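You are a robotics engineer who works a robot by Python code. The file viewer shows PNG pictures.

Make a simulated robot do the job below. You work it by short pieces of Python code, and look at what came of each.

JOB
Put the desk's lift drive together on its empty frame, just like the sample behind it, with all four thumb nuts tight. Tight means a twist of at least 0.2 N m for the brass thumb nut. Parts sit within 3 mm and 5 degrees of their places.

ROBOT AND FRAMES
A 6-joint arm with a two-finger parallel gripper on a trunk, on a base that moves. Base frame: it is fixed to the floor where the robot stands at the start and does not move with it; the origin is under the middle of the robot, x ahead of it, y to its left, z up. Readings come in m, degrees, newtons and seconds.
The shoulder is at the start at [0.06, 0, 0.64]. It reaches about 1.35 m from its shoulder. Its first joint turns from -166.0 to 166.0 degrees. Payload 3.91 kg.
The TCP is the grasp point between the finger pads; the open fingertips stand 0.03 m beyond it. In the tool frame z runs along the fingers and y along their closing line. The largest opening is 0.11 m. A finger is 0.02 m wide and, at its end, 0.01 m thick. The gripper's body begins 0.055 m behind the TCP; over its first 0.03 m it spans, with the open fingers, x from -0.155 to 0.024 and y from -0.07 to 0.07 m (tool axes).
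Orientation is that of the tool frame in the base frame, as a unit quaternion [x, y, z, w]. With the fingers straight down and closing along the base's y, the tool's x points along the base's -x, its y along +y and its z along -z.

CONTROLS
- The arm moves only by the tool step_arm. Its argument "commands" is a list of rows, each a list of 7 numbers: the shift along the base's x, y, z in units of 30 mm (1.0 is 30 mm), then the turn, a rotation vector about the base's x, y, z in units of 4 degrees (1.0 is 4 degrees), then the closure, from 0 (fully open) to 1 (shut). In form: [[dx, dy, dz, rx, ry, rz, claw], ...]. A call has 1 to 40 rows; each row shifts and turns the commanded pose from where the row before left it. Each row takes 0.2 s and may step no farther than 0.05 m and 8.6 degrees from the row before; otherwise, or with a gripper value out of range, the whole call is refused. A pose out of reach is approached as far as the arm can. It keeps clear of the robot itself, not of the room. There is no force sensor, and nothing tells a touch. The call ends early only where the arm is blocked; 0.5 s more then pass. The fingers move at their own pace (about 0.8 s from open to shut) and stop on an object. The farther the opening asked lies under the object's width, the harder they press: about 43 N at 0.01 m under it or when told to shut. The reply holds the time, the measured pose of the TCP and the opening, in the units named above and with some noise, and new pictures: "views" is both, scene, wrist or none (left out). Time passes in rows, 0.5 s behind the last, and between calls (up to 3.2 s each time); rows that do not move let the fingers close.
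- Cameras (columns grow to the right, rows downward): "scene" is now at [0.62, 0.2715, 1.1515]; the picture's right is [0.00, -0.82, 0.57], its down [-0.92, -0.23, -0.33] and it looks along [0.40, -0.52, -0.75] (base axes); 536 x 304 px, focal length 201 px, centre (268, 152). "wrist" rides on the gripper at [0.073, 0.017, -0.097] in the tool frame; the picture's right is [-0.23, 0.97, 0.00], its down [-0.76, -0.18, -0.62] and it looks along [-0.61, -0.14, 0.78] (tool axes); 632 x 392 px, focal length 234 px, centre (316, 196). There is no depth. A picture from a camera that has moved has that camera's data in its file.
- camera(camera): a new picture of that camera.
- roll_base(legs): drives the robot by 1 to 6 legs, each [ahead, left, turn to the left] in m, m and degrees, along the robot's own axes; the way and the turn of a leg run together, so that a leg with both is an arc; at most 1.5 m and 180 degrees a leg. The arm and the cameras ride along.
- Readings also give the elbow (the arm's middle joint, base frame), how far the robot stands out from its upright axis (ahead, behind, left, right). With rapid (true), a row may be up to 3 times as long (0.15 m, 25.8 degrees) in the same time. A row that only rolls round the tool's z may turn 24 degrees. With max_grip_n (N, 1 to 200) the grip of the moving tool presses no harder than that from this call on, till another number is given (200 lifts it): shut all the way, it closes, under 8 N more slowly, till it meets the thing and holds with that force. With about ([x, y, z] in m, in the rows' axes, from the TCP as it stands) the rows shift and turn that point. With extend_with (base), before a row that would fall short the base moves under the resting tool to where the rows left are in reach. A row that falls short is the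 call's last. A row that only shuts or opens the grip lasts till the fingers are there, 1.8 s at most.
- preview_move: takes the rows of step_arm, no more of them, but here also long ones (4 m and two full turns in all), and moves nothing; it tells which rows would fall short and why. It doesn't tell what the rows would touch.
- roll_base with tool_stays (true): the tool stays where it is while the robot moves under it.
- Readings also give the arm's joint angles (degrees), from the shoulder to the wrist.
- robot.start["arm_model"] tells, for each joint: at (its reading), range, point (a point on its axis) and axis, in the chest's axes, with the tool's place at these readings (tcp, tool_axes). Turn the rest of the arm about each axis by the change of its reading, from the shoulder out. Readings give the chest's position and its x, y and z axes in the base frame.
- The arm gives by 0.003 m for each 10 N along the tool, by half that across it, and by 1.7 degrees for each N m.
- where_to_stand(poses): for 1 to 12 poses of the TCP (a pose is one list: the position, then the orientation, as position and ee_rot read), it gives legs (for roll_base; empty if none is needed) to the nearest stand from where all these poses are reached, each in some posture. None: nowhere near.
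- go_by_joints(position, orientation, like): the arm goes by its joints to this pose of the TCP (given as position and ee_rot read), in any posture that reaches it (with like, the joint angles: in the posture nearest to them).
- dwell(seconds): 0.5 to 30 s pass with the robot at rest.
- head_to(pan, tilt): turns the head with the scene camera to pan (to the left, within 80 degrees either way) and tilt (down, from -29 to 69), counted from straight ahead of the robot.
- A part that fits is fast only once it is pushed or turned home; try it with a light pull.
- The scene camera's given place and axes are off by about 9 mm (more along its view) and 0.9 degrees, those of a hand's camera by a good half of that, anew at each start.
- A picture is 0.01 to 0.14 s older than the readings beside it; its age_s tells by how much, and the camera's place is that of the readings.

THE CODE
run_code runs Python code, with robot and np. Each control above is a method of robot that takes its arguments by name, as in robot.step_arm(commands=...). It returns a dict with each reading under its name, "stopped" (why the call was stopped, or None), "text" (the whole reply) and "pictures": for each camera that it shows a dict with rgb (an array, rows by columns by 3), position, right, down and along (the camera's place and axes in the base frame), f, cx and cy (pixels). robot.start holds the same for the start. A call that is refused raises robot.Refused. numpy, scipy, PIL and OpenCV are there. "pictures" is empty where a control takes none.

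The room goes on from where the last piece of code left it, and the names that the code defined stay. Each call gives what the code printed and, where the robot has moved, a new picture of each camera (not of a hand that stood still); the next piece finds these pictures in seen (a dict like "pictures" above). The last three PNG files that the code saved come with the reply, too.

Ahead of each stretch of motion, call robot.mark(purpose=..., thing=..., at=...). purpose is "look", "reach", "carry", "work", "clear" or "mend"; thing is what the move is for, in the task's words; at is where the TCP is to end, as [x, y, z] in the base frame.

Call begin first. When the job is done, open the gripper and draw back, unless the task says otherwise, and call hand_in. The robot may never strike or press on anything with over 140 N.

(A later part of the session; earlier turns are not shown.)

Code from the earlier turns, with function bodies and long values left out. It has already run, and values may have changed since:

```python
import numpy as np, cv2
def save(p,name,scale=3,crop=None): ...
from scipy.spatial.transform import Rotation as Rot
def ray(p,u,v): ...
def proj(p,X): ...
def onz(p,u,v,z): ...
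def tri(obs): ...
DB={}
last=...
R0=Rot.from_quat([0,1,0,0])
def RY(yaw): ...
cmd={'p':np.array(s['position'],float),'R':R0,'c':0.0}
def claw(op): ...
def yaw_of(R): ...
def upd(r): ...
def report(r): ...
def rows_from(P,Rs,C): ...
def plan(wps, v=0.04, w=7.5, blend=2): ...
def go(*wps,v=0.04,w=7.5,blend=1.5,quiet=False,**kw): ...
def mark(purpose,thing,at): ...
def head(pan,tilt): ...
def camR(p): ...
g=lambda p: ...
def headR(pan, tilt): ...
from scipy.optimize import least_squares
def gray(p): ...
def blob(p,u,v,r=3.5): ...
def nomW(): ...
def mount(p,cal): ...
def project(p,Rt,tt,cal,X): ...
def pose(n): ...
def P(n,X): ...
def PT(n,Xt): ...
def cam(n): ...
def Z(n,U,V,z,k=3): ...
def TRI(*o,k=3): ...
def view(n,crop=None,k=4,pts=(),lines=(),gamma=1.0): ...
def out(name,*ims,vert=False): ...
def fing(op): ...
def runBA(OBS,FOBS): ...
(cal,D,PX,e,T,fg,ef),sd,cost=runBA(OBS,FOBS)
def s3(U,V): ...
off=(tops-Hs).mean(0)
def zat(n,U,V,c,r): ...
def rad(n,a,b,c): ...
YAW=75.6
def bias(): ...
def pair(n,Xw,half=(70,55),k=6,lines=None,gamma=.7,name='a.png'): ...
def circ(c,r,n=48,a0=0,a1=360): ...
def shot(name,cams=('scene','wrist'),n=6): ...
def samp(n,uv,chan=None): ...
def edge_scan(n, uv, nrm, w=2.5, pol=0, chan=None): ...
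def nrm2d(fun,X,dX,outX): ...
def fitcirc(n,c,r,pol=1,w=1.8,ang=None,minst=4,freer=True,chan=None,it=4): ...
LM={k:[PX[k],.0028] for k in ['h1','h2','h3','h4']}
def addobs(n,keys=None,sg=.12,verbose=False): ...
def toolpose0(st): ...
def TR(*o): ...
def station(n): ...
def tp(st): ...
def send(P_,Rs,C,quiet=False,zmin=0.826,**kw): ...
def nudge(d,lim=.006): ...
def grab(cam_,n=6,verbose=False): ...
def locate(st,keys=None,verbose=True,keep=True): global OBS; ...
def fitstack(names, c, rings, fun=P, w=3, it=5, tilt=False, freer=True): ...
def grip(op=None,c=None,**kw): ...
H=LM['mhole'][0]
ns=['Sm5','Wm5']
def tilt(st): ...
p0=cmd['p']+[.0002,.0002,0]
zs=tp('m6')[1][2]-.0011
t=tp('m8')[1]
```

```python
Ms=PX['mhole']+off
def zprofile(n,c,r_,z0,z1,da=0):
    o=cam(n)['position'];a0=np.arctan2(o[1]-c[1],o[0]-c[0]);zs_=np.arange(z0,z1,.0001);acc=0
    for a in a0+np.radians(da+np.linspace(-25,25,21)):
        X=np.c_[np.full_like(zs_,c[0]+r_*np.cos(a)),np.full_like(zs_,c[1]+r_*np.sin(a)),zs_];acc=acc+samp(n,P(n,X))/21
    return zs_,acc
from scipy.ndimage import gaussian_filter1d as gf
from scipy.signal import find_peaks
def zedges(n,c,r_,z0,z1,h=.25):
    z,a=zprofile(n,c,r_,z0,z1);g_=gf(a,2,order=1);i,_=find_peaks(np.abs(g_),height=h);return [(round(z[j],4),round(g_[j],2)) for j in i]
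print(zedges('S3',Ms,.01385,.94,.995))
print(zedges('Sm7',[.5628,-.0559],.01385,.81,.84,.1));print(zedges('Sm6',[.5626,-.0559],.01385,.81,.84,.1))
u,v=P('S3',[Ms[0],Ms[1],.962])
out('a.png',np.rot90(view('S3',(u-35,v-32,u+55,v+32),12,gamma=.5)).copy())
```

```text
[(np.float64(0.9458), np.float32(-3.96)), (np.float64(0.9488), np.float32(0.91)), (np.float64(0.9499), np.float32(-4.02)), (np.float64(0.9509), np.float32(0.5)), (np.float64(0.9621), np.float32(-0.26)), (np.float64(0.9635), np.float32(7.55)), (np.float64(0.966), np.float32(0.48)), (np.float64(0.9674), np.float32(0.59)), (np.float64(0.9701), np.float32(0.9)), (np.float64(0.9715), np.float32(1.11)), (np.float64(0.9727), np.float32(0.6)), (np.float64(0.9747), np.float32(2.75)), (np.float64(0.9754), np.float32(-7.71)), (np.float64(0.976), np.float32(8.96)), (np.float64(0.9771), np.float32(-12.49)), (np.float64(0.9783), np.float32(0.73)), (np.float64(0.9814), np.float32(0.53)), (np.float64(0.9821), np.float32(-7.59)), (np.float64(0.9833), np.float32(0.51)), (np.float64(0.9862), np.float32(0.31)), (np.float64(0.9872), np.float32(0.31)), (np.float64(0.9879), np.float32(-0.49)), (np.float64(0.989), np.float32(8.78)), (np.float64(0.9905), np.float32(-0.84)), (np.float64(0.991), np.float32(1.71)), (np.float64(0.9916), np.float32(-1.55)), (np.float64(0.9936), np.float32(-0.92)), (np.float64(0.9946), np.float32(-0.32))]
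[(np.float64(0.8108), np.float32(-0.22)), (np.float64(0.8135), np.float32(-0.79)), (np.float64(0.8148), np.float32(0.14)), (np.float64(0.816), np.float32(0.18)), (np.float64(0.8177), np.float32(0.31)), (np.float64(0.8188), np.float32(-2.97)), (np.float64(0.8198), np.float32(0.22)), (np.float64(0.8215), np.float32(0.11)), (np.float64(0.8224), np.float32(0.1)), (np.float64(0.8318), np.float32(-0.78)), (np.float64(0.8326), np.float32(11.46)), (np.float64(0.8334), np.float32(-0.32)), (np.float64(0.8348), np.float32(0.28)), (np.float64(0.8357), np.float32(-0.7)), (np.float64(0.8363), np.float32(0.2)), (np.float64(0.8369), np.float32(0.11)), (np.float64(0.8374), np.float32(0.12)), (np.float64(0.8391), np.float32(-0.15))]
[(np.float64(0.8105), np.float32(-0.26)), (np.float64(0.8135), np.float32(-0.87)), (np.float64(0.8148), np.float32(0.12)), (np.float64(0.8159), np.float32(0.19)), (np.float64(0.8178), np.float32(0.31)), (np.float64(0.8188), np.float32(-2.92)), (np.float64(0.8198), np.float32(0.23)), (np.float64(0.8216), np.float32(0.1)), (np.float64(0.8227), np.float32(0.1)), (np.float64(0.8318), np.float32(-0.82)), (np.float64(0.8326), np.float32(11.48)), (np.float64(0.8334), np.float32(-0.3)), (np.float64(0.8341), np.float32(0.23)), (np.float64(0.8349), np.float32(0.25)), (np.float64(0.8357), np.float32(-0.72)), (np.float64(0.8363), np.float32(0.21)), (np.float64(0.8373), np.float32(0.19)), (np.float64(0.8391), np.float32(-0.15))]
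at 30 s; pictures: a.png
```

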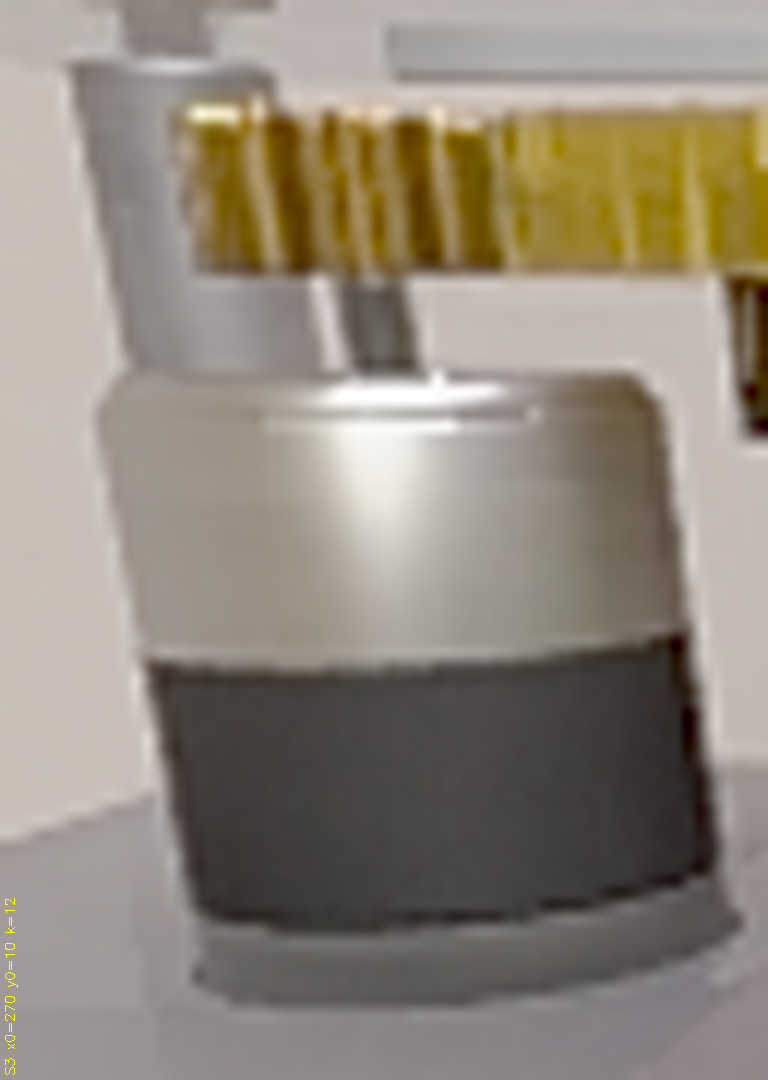

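```python
mark('work','the motor, seated in its hole',[0.5634,-0.055,0.859])
r=go(dict(p=[p0[0],p0[1],zs-.002],v=.004),blend=1)
print('pin4',TR(('Sm1',279.3,156),('Sm3',285.3,143.7),('Sm4',289,264.5),('Wm4',333.3,214),('W3',1603/3,606/3)))
mark('clear','the motor',[0.5634,-0.055,0.90])
r=grip(op=0.04)
B=np.array([-.0012,-.0002,.0011])
G=np.array([0.6678,-0.1155,0.874])
mark('reach','the first pin',G)
p0=cmd['p'].copy()
r=go(dict(p=[p0[0],p0[1],.903],v=.03),dict(p=G-B+[0,0,.031],op=.02,v=.035),dict(p=G-B,v=.02))
shot('p1');locate('p1');t=tp('p1')[1];print(t,t-cmd['p'],t-G)
out('a.png',view('Sp1',(190,130,360,304),5,gamma=.6),view('Wp1',(270,100,380,220),7))
```

```text
t 31.0 pos [0.5638, -0.0549, 0.8575] err mm [-1.1 -0.2  1.5] rot err [0.11 0.23 0.11] yaw 75.7 open 0.0267 J [6.3, -6.2, 0.0, 118.9, 0.1, 67.3, -82.0] stopped None
pin4 (array([ 0.6679, -0.1161,  0.8621]), [[0.1, 0.7], [-0.0, 0.5], [-0.3, -2.2], [0.2, 0.5], [-0.2, -0.1]])
t 31.6 pos [0.5624, -0.055, 0.8567] err mm [-2.5 -0.3  0.7] rot err [0.04 0.32 0.11] yaw 75.7 open 0.0408 J [6.2, -6.1, 0.0, 119.0, 0.1, 67.2, -81.9] stopped None
t 34.1 pos [0.6681, -0.1164, 0.8741] err mm [-0.9 -1.1  1.2] rot err [-0.1   0.5   0.02] yaw 75.6 open 0.0202 J [10.9, 4.0, 0.0, 106.2, -0.2, 70.0, -86.5] stopped None
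locate p1 shift [-0.2  -0.29  0.01 -0.23  0.04 -0.03] res px {'Sh1': [-0.09, 0.02], 'Sh2': [-0.05, 0.0], 'Sh3': [-0.13, -0.04], 'Wh1': [-0.16, -0.09], 'Wh2': [-0.22, -0.13]}
[ 0.6675 -0.1171  0.8748] [-0.0015 -0.0018  0.0019] [-0.0003 -0.0016  0.0008]
at 34 s; pictures: scene, wrist, a.png
```

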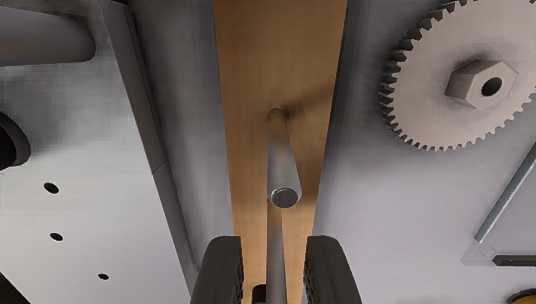

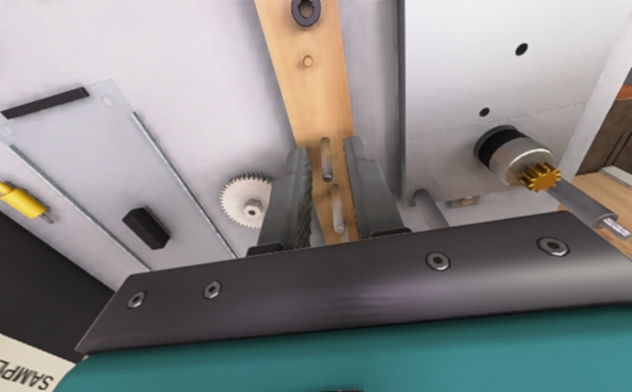

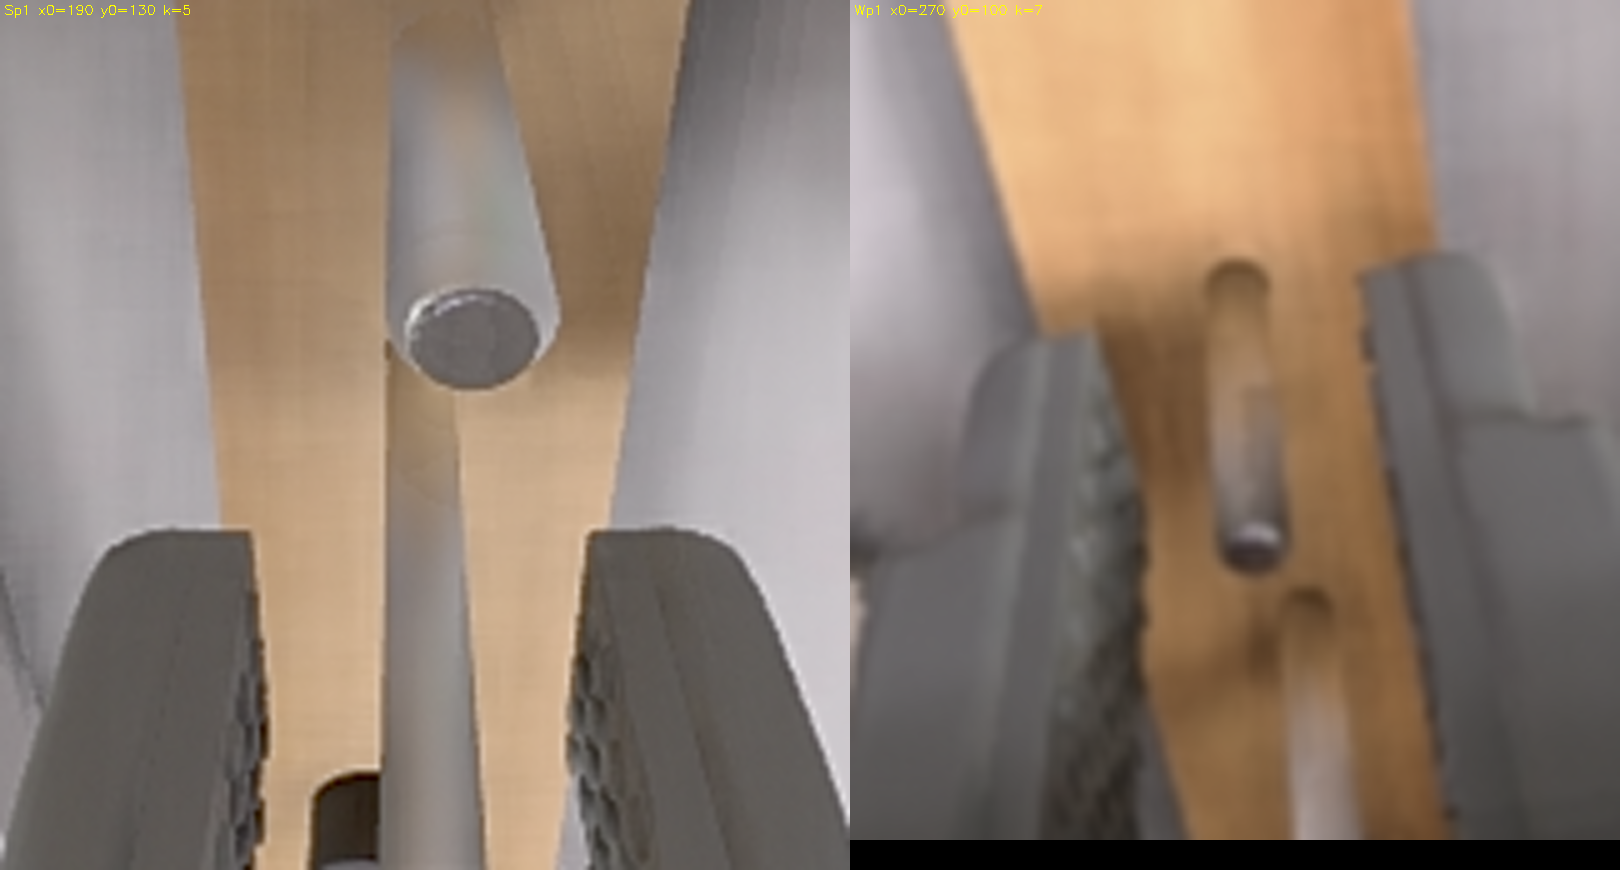

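```python
TRIM=Rot.from_rotvec([-.08,-.28,0],degrees=True)
def RY(yaw): return TRIM*Rot.from_euler('z',yaw,degrees=True)*R0
r=send([cmd['p']+[.0005,0,0]],[cmd['R']],[cmd['c']],quiet=True) if False else None
r=send([cmd['p']+[.0005,0,0]]*2,[RY(YAW)]*2,[claw(.014),1.0])
assert .002<r['opening']<.007
H=LM['h4'][0];b=tp('p1')[1]-DB['Wp1']['cmd']
mark('carry','the first pin',[H[0],H[1],0.874])
p0=cmd['p'].copy()
r=go(dict(p=p0+[0,0,.03],v=.012),dict(p=np.array([H[0],H[1]-.001,.905])-b,v=.035),dict(p=np.array([H[0],H[1]-.001,.895])-b,v=.01))
shot('p2');locate('p2');t=tp('p2')[1];print(t,t-cmd['p'],tilt('p2'))
out('a.png',view('Sp2',(220,130,330,260),7,gamma=.6),view('Wp2',(270,80,380,200),7))
```

```text
t 35.0 pos [0.6698, -0.1175, 0.8739] err mm [ 0.3 -2.2  1. ] rot err [-0.06  0.46  0.02] yaw 75.6 open 0.0044 J [10.8, 3.9, 0.0, 106.4, -0.2, 69.5, -86.4] stopped None
t 37.4 pos [0.5297, -0.181, 0.8927] err mm [-0.7 -0.1 -0.4] rot err [-0.15  0.39  0.02] yaw 75.6 open 0.0044 J [21.0, -7.5, 0.0, 116.5, -0.2, 70.9, -96.6] stopped None
locate p2 shift [-0.35  0.29  0.02  0.1   0.22 -0.08] res px {'Sh2': [0.04, -0.08], 'Sh3': [0.08, 0.07], 'Wh1': [0.16, -0.08], 'Wh4': [0.17, -0.07]}
[ 0.5296 -0.1807  0.8929] [-0.0008  0.0002 -0.0002] [-0.08  0.36  0.01]
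at 37 s; pictures: scene, wrist, a.png
```

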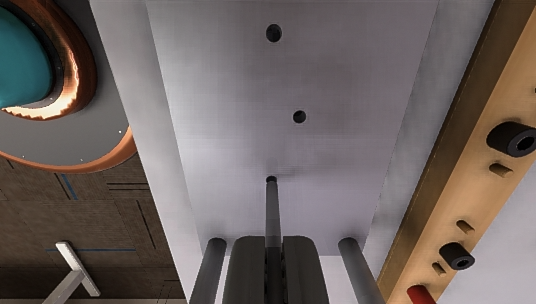

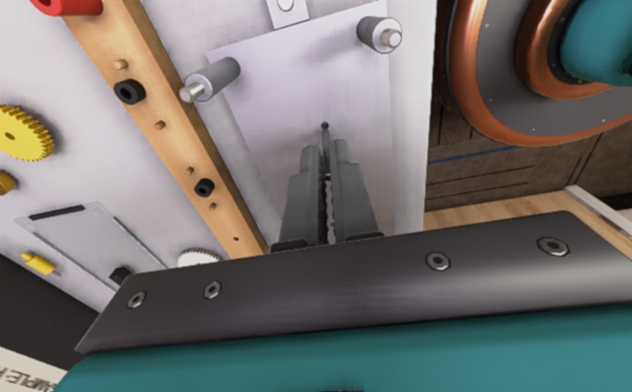

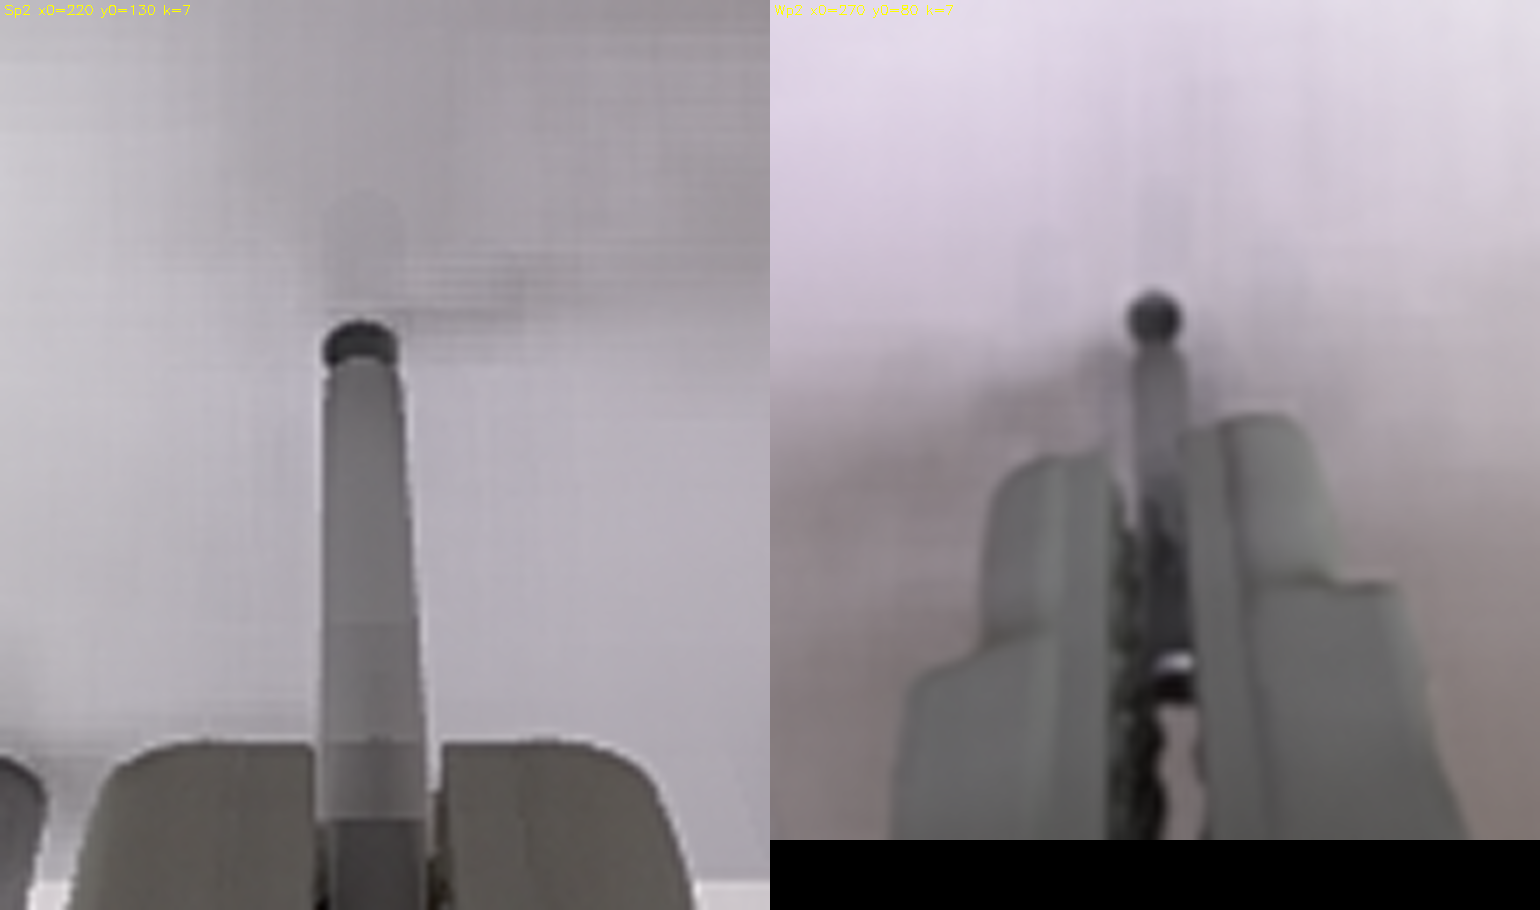

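```python
def ringpt(st,uvS,uvW,r_,c0):
    # centre of a small level ring from its near edge's apex in both pictures
    def f(x):
        e=[]
        for n,uv in (('S'+st,uvS),('W'+st,uvW)):
            c=np.array(c0)+x*1e-3;d=cam(n)['position']-c;d[2]=0;e+=list(P(n,c+r_*d/np.linalg.norm(d))-uv)
        return e
    s_=least_squares(f,np.zeros(3));return np.array(c0)+s_.x*1e-3,s_.fun.round(2)
tip=ringpt('p2',(271.7,181.0),(325.4,129.3),.002,H);hol=ringpt('p2',(271.6,175.7),(325,121.6),.0029,H);print(tip,hol,H)
def sil(n,c,r_,zs_,w=2.0):
    # lateral offset (m) and radius of a vertical cylinder from its two outline edges
    o=cam(n)['position'];d=np.array(c[:2])-o[:2];d/=np.linalg.norm(d);l=np.array([-d[1],d[0],0]);res=[]
    X=np.c_[np.full(len(zs_),c[0]),np.full(len(zs_),c[1]),zs_]
    for sg in(1,-1):
        uv,nn=nrm2d(lambda X:P(n,X),X+sg*l*r_,np.tile([0,0,1.],(len(X),1)),np.tile(sg*l,(len(X),1)))
        q,st_=edge_scan(n,uv,nn,w,0);sc=((P(n,X+sg*l*(r_+1e-4))-uv)*nn).sum(1)/1e-4
        res.append(np.where(st_>2,((q-uv)*nn).sum(1)/sc,np.nan))
    return l,(res[0]-res[1])/2,r_+(res[0]+res[1])/2
l,o_,r_=sil('Sp2',H,.0026,np.arange(.824,.862,.004),2.5);print(l,o_*1000,r_*1000)
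l,o_,r_=sil('Wp2',H,.0026,np.arange(.824,.85,.004),2.5);print(l,o_*1000,r_*1000)
print('top',ringpt('p2',(271.7,181.0),(325.4,129.3),.002,H)[0][2]+.06, onz(cam('Wp2'),270+(1175-770)/7,80+680/7,.8625+.8929-.8745))
```

```text
(array([ 0.5296, -0.1796,  0.8207]), array([ 0.12,  0.01,  0.16, -0.03])) (array([ 0.529 , -0.1817,  0.8136]), array([-0.16, -0.01, -0.22,  0.04])) [ 0.5289 -0.1818  0.8142]
[ 0.9733 -0.2293  0.    ] [0.1806 0.155  0.2579 0.2148 0.2611 0.2716 0.2584 0.2576    nan 0.0099] [3.0716 3.0116 3.0773 3.0202 3.0065 3.0195 3.0443 3.0425    nan 2.8752]
[-0.9198  0.3924  0.    ] [ 0.0157  0.0228  0.0001  0.0344 -0.0498 -0.8366     nan] [2.284  2.8069 2.8281 2.7459 2.7163 1.9266    nan]
top 0.8806605643212699 [ 0.5299 -0.1799  0.8809]
at 37 s; pictures: none, as the robot has not moved
```

```python
d=hol[0]-tip[0];d[2]+=.002;print(d)
r=go(dict(p=nudge(d),v=.003),blend=1)
shot('p3');locate('p3');t=tp('p3')[1];print('moved',(t-tp('p2')[1])*1000,t-cmd['p'],tilt('p3'))
def totool(st,X): R,t=tp(st);return R.T@(np.asarray(X)-t)
def toworld(st,X): R,t=tp(st);return R@np.asarray(X)+t
tipT=totool('p2',tip[0]);print(tipT,(toworld('p3',tipT)-H)*1000)
out('a.png',view('Sp3',(245,155,300,210),14,gamma=.6),view('Wp3',(300,105,355,160),14))
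```

```text
[-0.0006 -0.0021 -0.005 ]
t 38.3 pos [0.5304, -0.1823, 0.8879] err mm [ 0.6  0.7 -0.2] rot err [-0.08  0.3   0.02] yaw 75.6 open 0.0044 J [21.3, -7.4, 0.0, 116.8, -0.2, 70.3, -96.9] stopped None
wrist [0.008 0.006 0.006 0.007 0.014 0.052 0.   ] [1, 2, 3, 4, 6] [[0.4941, -0.2484, 0.9851], [0.4941, -0.2484, 0.9851]]
locate p3 shift [-0.74 -0.23  0.08 -0.11  0.27  0.11] res px {'Sh2': [-0.01, -0.0], 'Sh3': [-0.02, 0.03]}
moved [-0.6278 -2.2493 -4.4088] [-0.0008  0.0001  0.0005] [-0.11  0.29  0.03]
[-0.0013  0.0002  0.0723] [ 0.1642 -0.1834  2.0613]
at 38 s; pictures: scene, wrist, a.png
```

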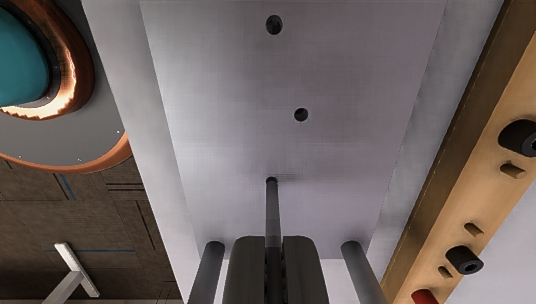

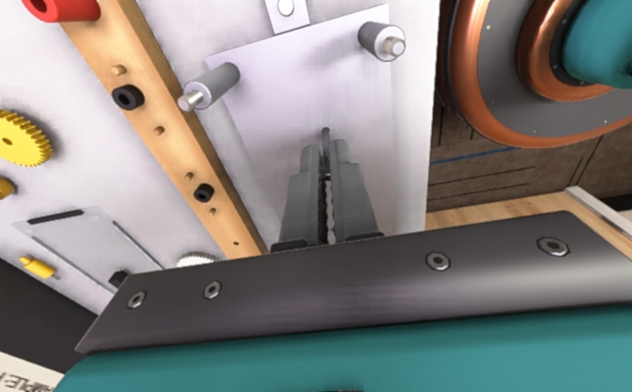

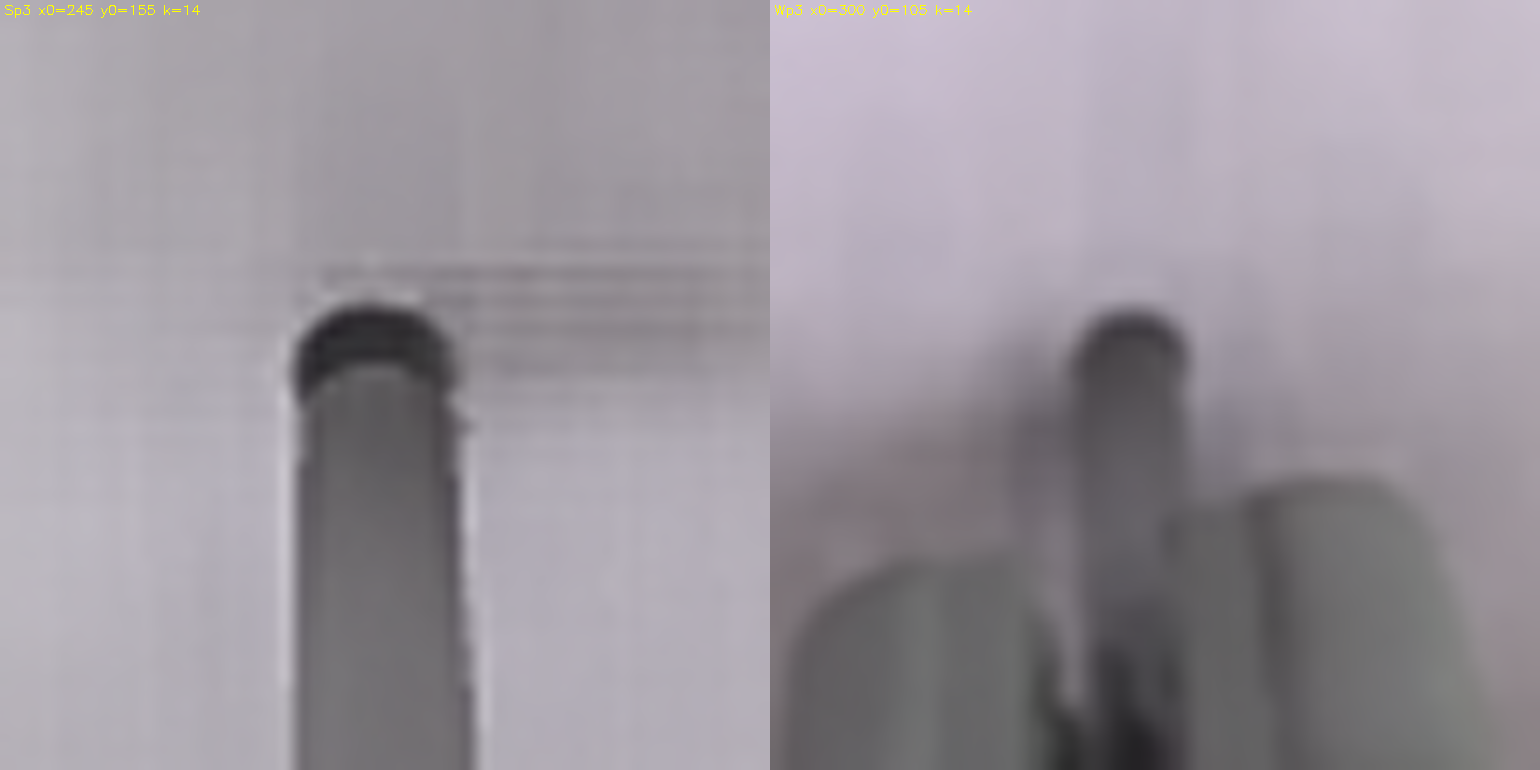

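```python
mark('work','the first pin, pressed into its hole',[H[0],H[1],0.8745])
p0=cmd['p']+[-.0001,.0001,0]
r=go(dict(p=p0-[0,0,.0145],v=.004),blend=1)
r=go(dict(p=p0-[0,0,.0145+.008],v=.004),blend=1)
shot('p4');locate('p4',['h1','h2','h3']);t=tp('p4')[1];print(t,t-cmd['p'],'tip',(toworld('p4',tipT)-H)*1000)
out('a.png',view('Sp4',(220,150,330,260),7,gamma=.6),view('Wp4',(270,100,380,210),7))
```

```text
t 39.6 pos [0.5278, -0.1837, 0.8742] err mm [-1.9 -0.8  0.6] rot err [0.15 0.19 0.18] yaw 75.8 open 0.0044 J [21.5, -7.1, 0.0, 118.0, 0.1, 68.8, -97.2] stopped None
t 40.3 pos [0.5287, -0.1835, 0.8748] err mm [-1.  -0.6  9.2] rot err [-0.03  0.05  0.02] yaw 75.6 open 0.0044 J [21.4, -7.0, 0.0, 118.1, 0.0, 68.6, -97.0] stopped None
wrist [0.033 0.036 0.01  0.057 0.032 0.034 0.   ] [1, 2, 4, 5, 6] [[0.4939, -0.2484, 0.9716], [0.4939, -0.2484, 0.9716]]
locate p4 shift [-0.66  0.23 -0.5  -0.01  0.29  0.18] res px {'Sh2': [0.01, 0.02], 'Sh3': [-0.04, -0.04]}
[ 0.5284 -0.1828  0.8744] [-0.0013  0.0001  0.0089] tip [ -0.1194   0.0306 -12.0402]
at 40 s; pictures: scene, wrist, a.png
```

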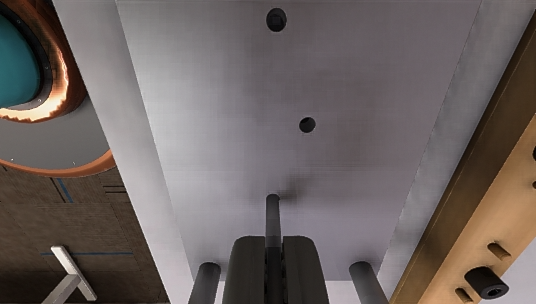

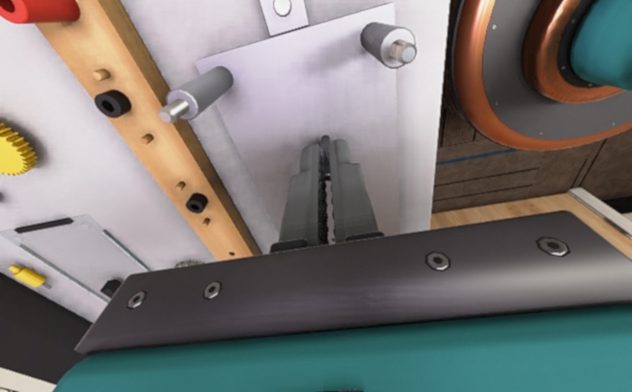

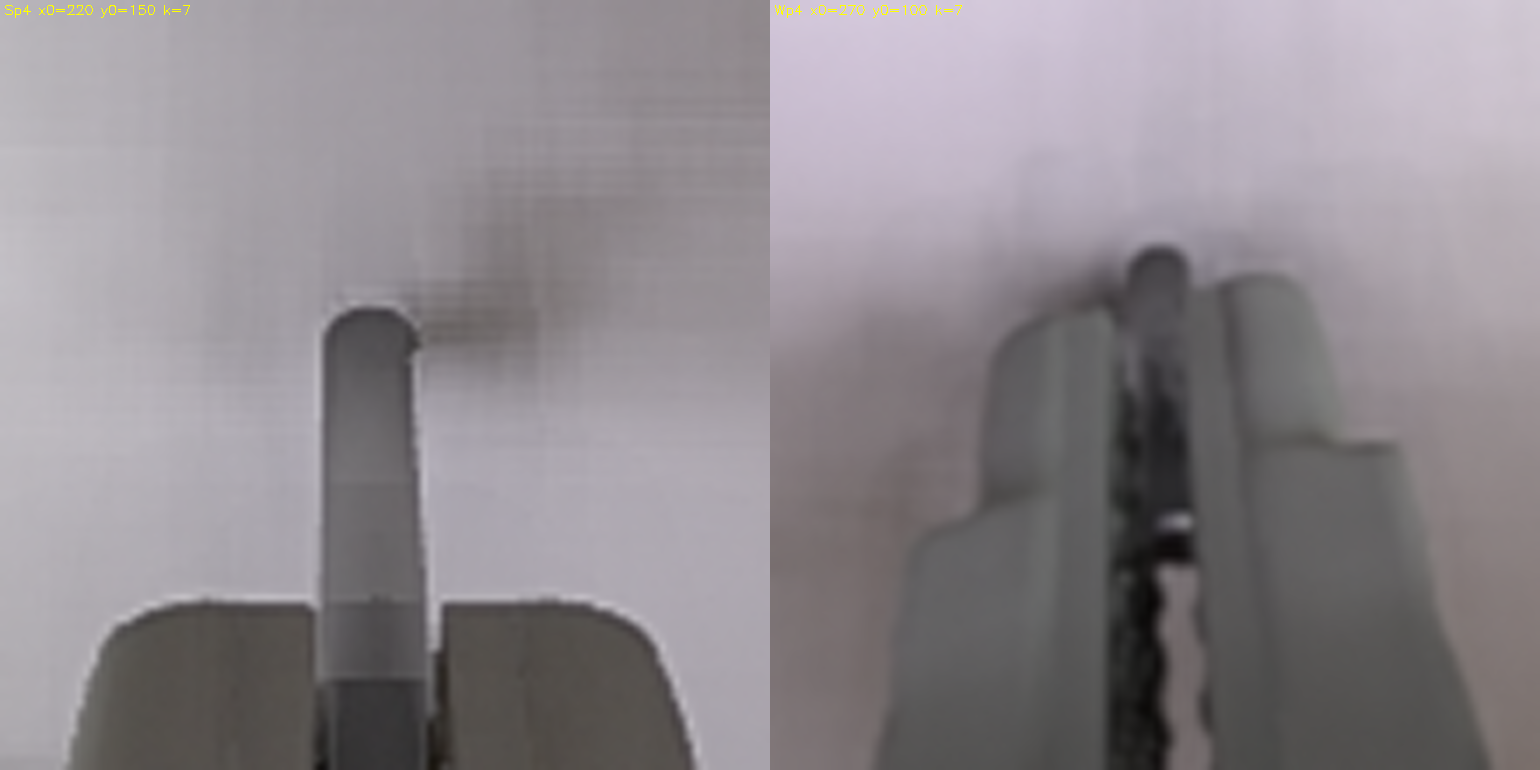

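```python
zs=tp('p4')[1][2]-.0005
r=go(dict(p=[p0[0],p0[1],zs+.002],v=.006),blend=1)
shot('p5');locate('p5',['h1','h2','h3']);t=tp('p5')[1];print(t,t-cmd['p'],'tip',(toworld('p5',tipT)-H)*1000)
```

```text
t 41.3 pos [0.5294, -0.1841, 0.877] err mm [-0.3 -1.2  1.1] rot err [0.1  0.44 0.02] yaw 75.6 open 0.0044 J [21.4, -7.1, 0.0, 117.8, -0.1, 69.1, -97.0] stopped None
wrist [0.014 0.006 0.006 0.125 0.02  0.02  0.   ] [1, 2, 4, 5, 6] [[0.4941, -0.2492, 0.9732], [0.4941, -0.2492, 0.9732]]
locate p5 shift [-0.6   0.57 -0.01  0.21  0.22  0.48] res px {'Sh2': [-0.05, -0.0], 'Sh3': [0.03, -0.01]}
[ 0.5287 -0.183   0.877 ] [-0.001 -0.     0.001] tip [-0.1814 -0.0362 -9.4917]
at 41 s; pictures: scene, wrist
```

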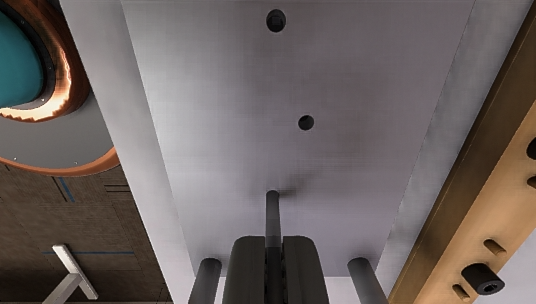

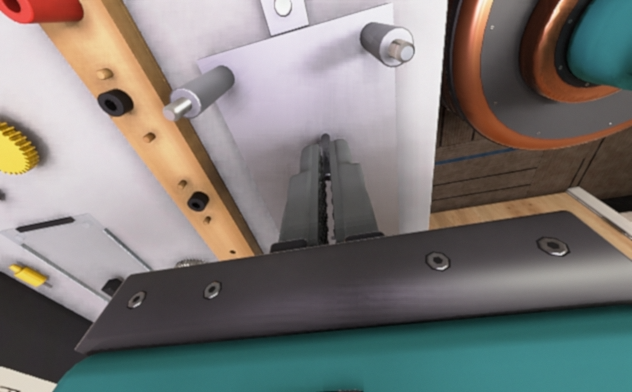

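```python
mark('work','the first pin, seated in its hole',[H[0],H[1],0.8745])
r=go(dict(p=[p0[0],p0[1],zs-.002],v=.004),blend=1)
print('pin3',TR(('Sm1',283,42),('Sm3',292,14),('Sp1',284.3,198),('S1b',1337/3,235/3),('W2',968/3,659/3)))
def ty(yaw=None): return Rot.from_euler('z',YAW if yaw is None else yaw,degrees=True).apply([0,1,0])
def tx(yaw=None): return Rot.from_euler('z',YAW if yaw is None else yaw,degrees=True).apply([-1,0,0])
def reach_pin(name,G,st):
    mark('clear','the pin just set',cmd['p']+[0,0,.028]);grip(op=0.018,quiet=True)
    mark('reach',name,G);p0=cmd['p'].copy()
    go(dict(p=[p0[0],p0[1],.905],v=.03),dict(p=G-B+[0,0,.033],op=.02,v=.035),dict(p=G-B,v=.02))
    shot(st);locate(st);t=tp(st)[1];print(t,t-cmd['p'],t-G)
    l,o_,r_=sil('S'+st,t,.003,np.arange(.826,.846,.003),5);print(l,o_*1000,r_*1000)
    out('a.png',view('S'+st,(190,130,360,304),5,gamma=.6,lines=[P('S'+st,toworld(st,[0,0,.02])+np.array([[0,0,0],[0,0,-.04]]))]),view('W'+st,(270,100,380,220),7,lines=[P('W'+st,toworld(st,[0,0,.01])+np.array([[0,0,0],[0,0,-.048]]))]))
    return l,o_,r_
B=np.array([-.0012,-.001,.0013])
l,o_,r_=reach_pin('the second pin',np.array([0.6781,-0.0775,0.874]),'q1')
```

```text
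t 42.0 pos [0.5299, -0.1843, 0.8745] err mm [ 0.2 -1.4  2.6] rot err [0.1  0.44 0.02] yaw 75.6 open 0.0044 J [21.3, -6.9, 0.0, 118.0, -0.1, 68.8, -96.9] stopped None
pin3 (array([ 0.6785, -0.0771,  0.8623]), [[0.3, 0.8], [-0.0, 2.4], [-0.6, -3.2], [0.4, -0.3], [0.3, 0.2]])
t 45.3 pos [0.6791, -0.0763, 0.8739] err mm [-0.2  0.2  1.2] rot err [0.17 0.35 0.02] yaw 75.6 open 0.0195 J [7.0, 4.3, 0.0, 105.9, 0.0, 69.5, -82.6] stopped None
locate q1 shift [-0.13  0.   -0.34 -0.12 -0.11 -0.41] res px {'Sh1': [-0.05, -0.02], 'Sh2': [-0.13, -0.03], 'Wh1': [-0.2, -0.12]}
[ 0.6791 -0.0759  0.8743] [-0.0002  0.0006  0.0016] [0.001  0.0016 0.0003]
[ 0.9749 -0.2226  0.    ] [0.8213 0.9102 0.8687 0.8923 0.8401 0.8929 0.7437] [2.9559 3.0359 2.9734 2.9955 2.9297 2.9778 3.2407]
at 45 s; pictures: scene, wrist, a.png
```

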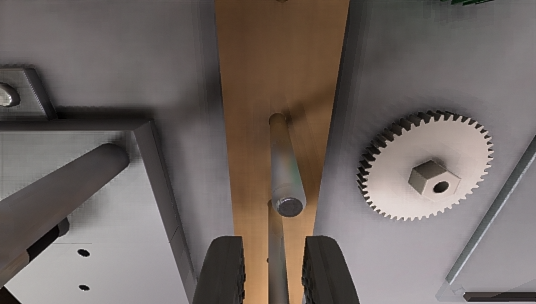

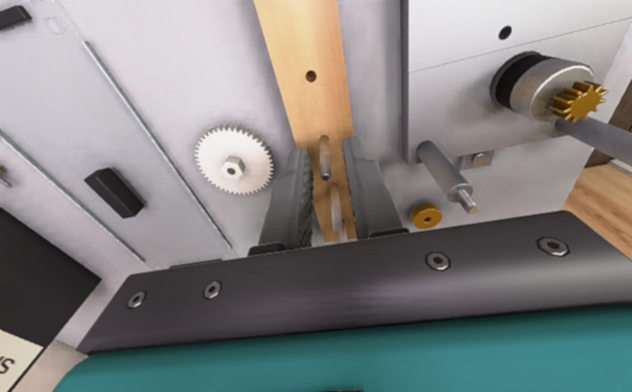

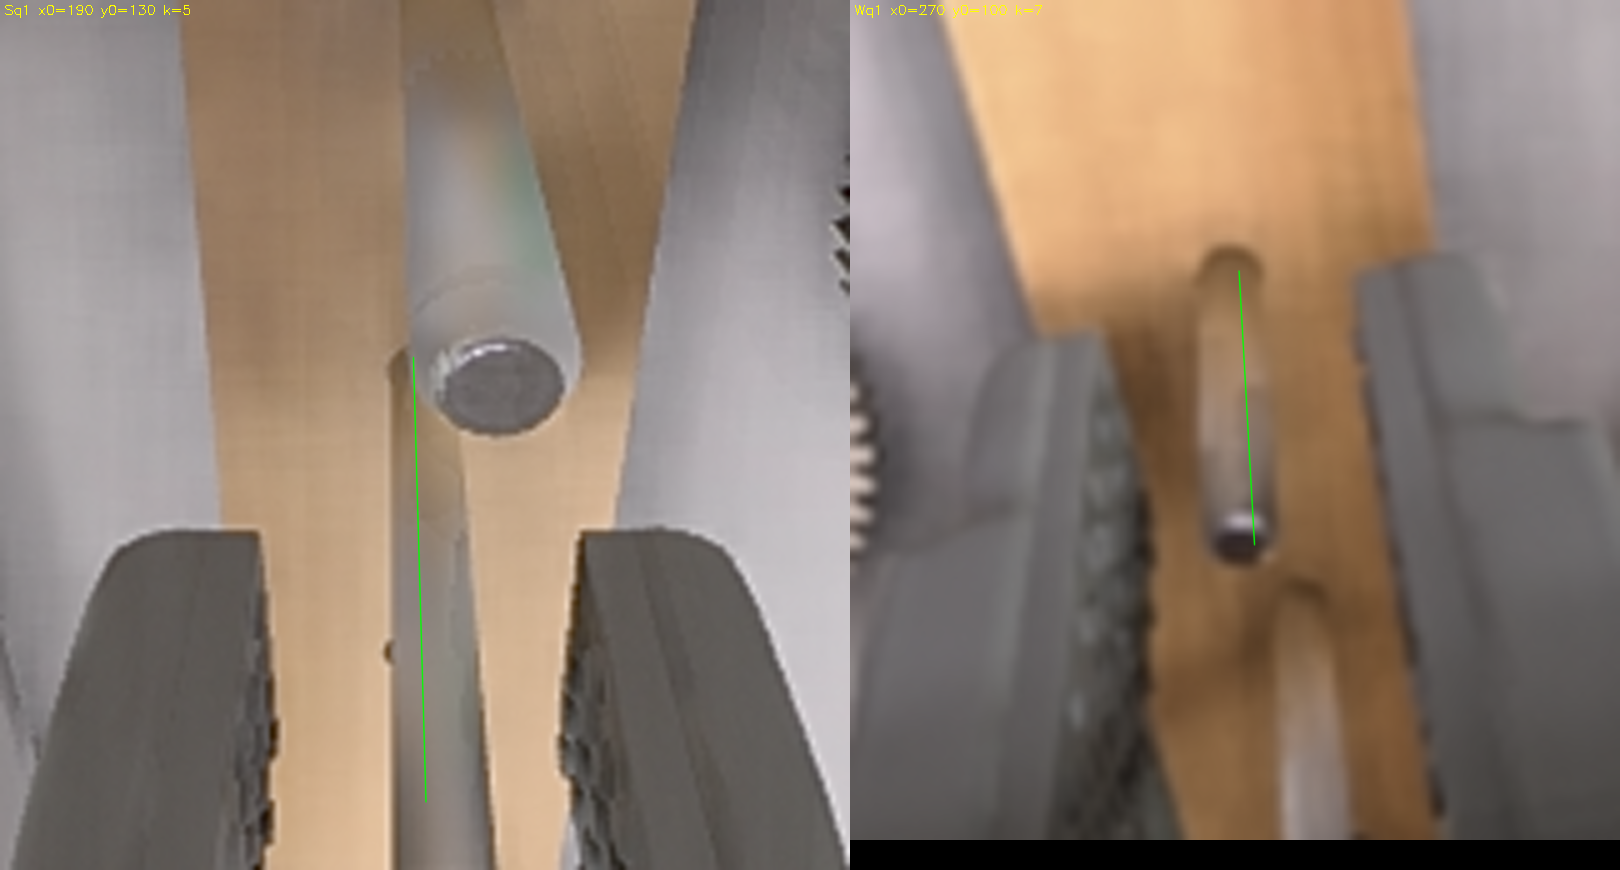

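```python
def apex(n,c,r_,w=3,pol=0):
    d=cam(n)['position']-c;d[2]=0;a0=np.arctan2(d[1],d[0]);a=a0+np.radians(np.linspace(-35,35,9));E=np.c_[np.cos(a),np.sin(a),0*a];Tn=np.c_[-np.sin(a),np.cos(a),0*a]
    uv,nn=nrm2d(lambda X:P(n,X),c+r_*E,Tn,E);q,st_=edge_scan(n,uv,nn,w,pol);return E,q,nn,st_
def pintip(st,c0):
    c=np.array(c0,float);S,W='S'+st,'W'+st
    for it in range(4):
        A=[(n,*apex(n,c,.0022,w=(4 if it==0 else 2),pol=1)) for n in (S,W)]
        l,o_,r_=sil(S,c,.003,c[2]+np.arange(.003,.02,.002),3)
        f=lambda x:np.concatenate([((P(n,c+x*1e-3+.0022*E)-q)*nn).sum(1)[s_>1.5] for n,E,q,nn,s_ in A]+[[(x@l-np.nanmedian(o_)*1000)*10]])
        s_=least_squares(f,np.zeros(3),loss='soft_l1',f_scale=.3);c=c+s_.x*1e-3
    return c,np.sqrt(np.mean(s_.fun**2))
def carry_pin(name,hole,st0,st,l,o_,lift=.03):
    d=l*np.nanmedian(o_);p=nudge(d,.003)
    send([p,p],[RY(YAW)]*2,[claw(.016),1.0],quiet=True);assert .003<last['opening']<.006,last['opening']
    H=LM[hole][0];mark('carry',name,[H[0],H[1],.8745]);p0=cmd['p'].copy();B2=np.array([-.0008,.0002,0])
    go(dict(p=p0+[0,0,lift],v=.012),dict(p=np.array([H[0],H[1],.905])-B2,v=.035),dict(p=np.array([H[0],H[1],.897])-B2,v=.01))
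    shot(st);locate(st,[k for k in LM if k!=hole]);t=tp(st)[1];print(t,t-cmd['p'],tilt(st))
    tip,rms=pintip(st,toworld(st,[0,0,.072]));print('tip',tip,rms,'tool',totool(st,tip),'to hole',(H-tip)*1000)
    hs=[fitcirc(c+st,H,.003,pol=1,w=2,ang=(np.arange(-100,101,10)+(YAW if c=='S' else YAW+180))) for c in 'SW'];print([None if h is None else ((h['c']-H)*1000).round(2) for h in hs])
    pair(st,(H+tip)/2,half=(28,28),k=14,lines=[circ(H,.003),circ(tip,.0022)])
    return tip
tip=carry_pin('the second pin','h3','q1','q2',l,o_)
```

```text
t 48.8 pos [0.5527, -0.1497, 0.8968] err mm [ 0.9  0.1 -0.2] rot err [0.17 0.35 0.02] yaw 75.6 open 0.0045 J [17.0, -6.6, 0.0, 115.0, 0.0, 71.4, -92.6] stopped None
wrist [0.068 0.021 0.007 0.006 0.007 0.088 0.   ] [2, 3, 4, 6] [[0.5165, -0.215, 0.994], [0.5165, -0.215, 0.994]]
locate q2 shift [-0.28 -0.24  0.49 -0.04  0.2  -0.16] res px {'Sh1': [0.07, -0.02], 'Sh2': [-0.11, 0.06]}
[ 0.5518 -0.1497  0.8981] [0.     0.0001 0.0011] [ 0.12  0.36 -0.01]
tip [ 0.5516 -0.1492  0.8268] 0.13513595726877242 tool [-0.0003  0.0002  0.0713] to hole [ -0.5927  -0.3107 -12.5237]
[array([0.07, 0.07, 0.  ]), array([ 0.18, -0.05,  0.  ])]
at 49 s; pictures: scene, wrist, a.png
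```

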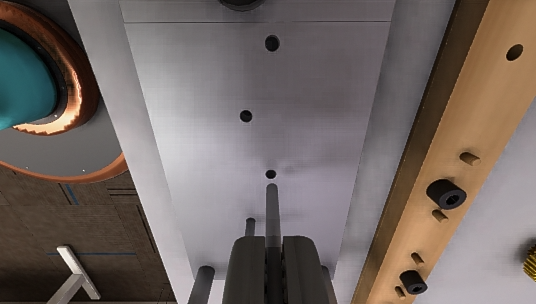

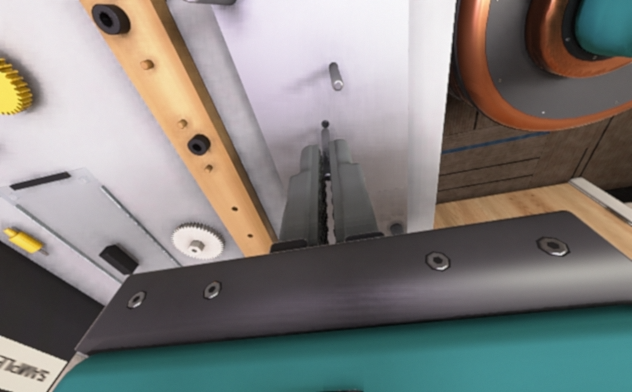

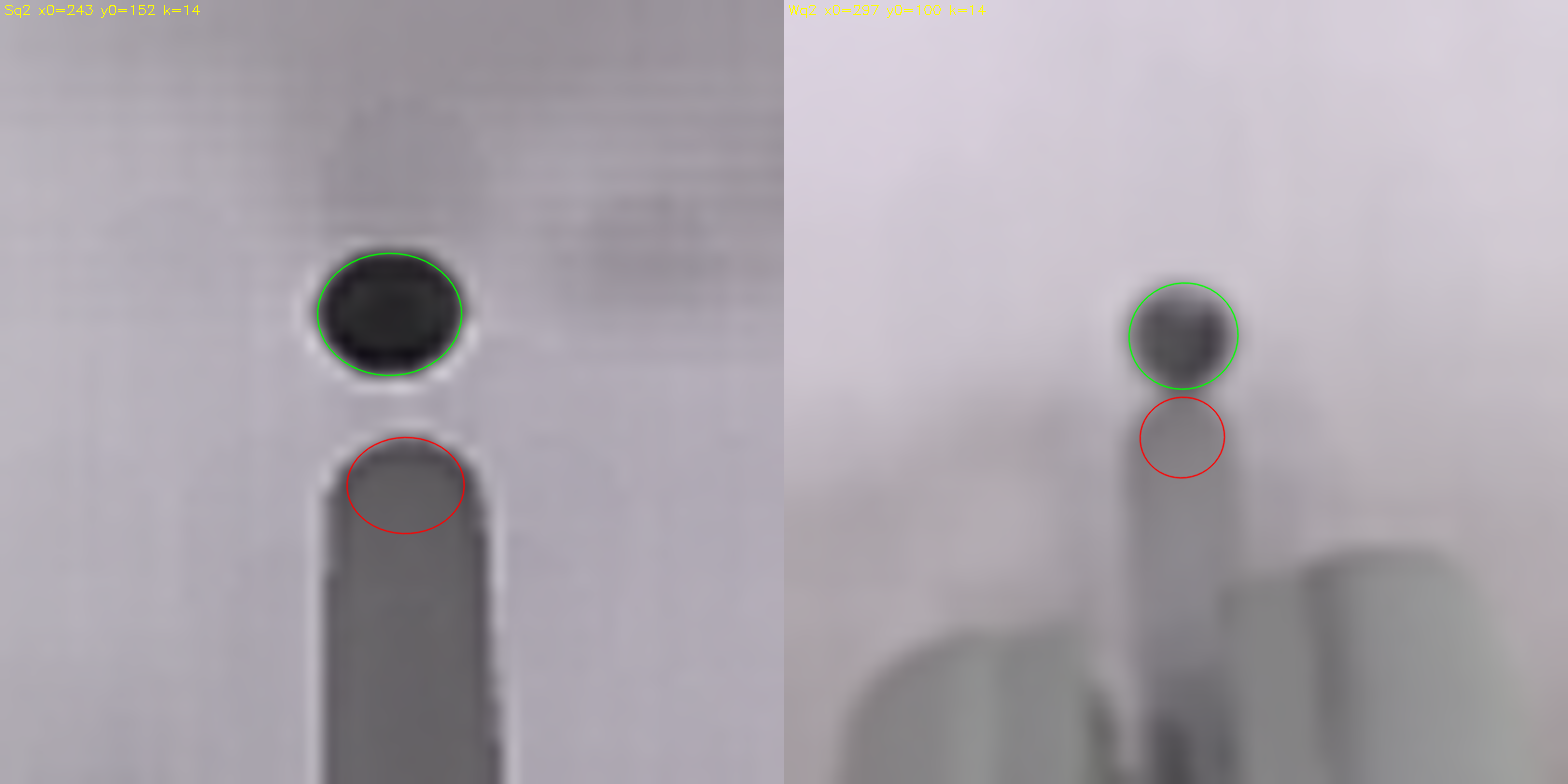

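```python
def insert_pin(name,hole,st,st2,tip,dxy=None):
    H=LM[hole][0];tipT=totool(st,tip);d=H-tip
    if dxy is not None: d[:2]=dxy
    mark('work',name+', pressed into its hole',[H[0],H[1],.8745]);p=nudge(d);b0=tp(st)[1][2]-cmd['p'][2]
    go(dict(p=p+[0,0,.004],v=.006),dict(p=p-[0,0,.005],v=.004),blend=1,quiet=True)
    lag=last['position'][2]-cmd['p'][2]-b0;print('lag',lag)
    if lag>.003: return False
    go(dict(p=p-[0,0,.016],v=.004),blend=1)
    shot(st2);locate(st2,[k for k in LM if k!=hole]);dep=(toworld(st2,tipT)-H)*1000;print('tip in hole',dep)
    return dep[2]<-10.8
ok=insert_pin('the second pin','h3','q2','q3',tip,dxy=[-.00052,0]);print(ok)
if ok: l,o_,r_=reach_pin('the third pin',np.array([0.6897,-0.0385,0.874]),'r1')
```

```text
lag -0.001549146023231307
t 51.1 pos [0.5519, -0.1497, 0.8726] err mm [0.6 0.1 4.1] rot err [0.06 0.12 0.02] yaw 75.6 open 0.0045 J [17.0, -6.0, 0.0, 117.2, 0.0, 68.5, -92.6] stopped None
wrist [0.009 0.011 0.091 0.009 0.101 0.009 0.   ] [1, 3, 5, 6] [[0.515, -0.2152, 0.9696], [0.515, -0.2152, 0.9696]]
locate q3 shift [-0.37 -0.08  0.24  0.04  0.16 -0.16] res px {'Sh1': [0.05, 0.0], 'Sh2': [-0.08, 0.01]}
tip in hole [  0.0583   0.2503 -12.0088]
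True
t 54.6 pos [0.6878, -0.0371, 0.8721] err mm [-3.1  0.4 -0.6] rot err [ 0.17  0.35 -0.14] yaw 75.5 open 0.0193 J [3.4, 5.0, 0.0, 105.3, 0.1, 69.6, -78.9] stopped None
wrist [0.009 0.019 0.006 0.009 0.015 0.05  0.   ] [1, 2, 3, 4, 6] [[0.6544, -0.1016, 0.97], [0.6544, -0.1016, 0.97]]
locate r1 shift [0. 0. 0. 0. 0. 0.] res px {}
[ 0.6889 -0.0363  0.8729] [-0.002   0.0012  0.0002] [-0.0008  0.0022 -0.0011]
[ 0.9744 -0.2247  0.    ] [0.9499    nan 1.463  1.4623 1.4378 1.5094 1.2821] [2.3702    nan 2.9129 2.9303 2.9074 2.9434 3.2392]
at 55 s; pictures: scene, wrist, a.png
```

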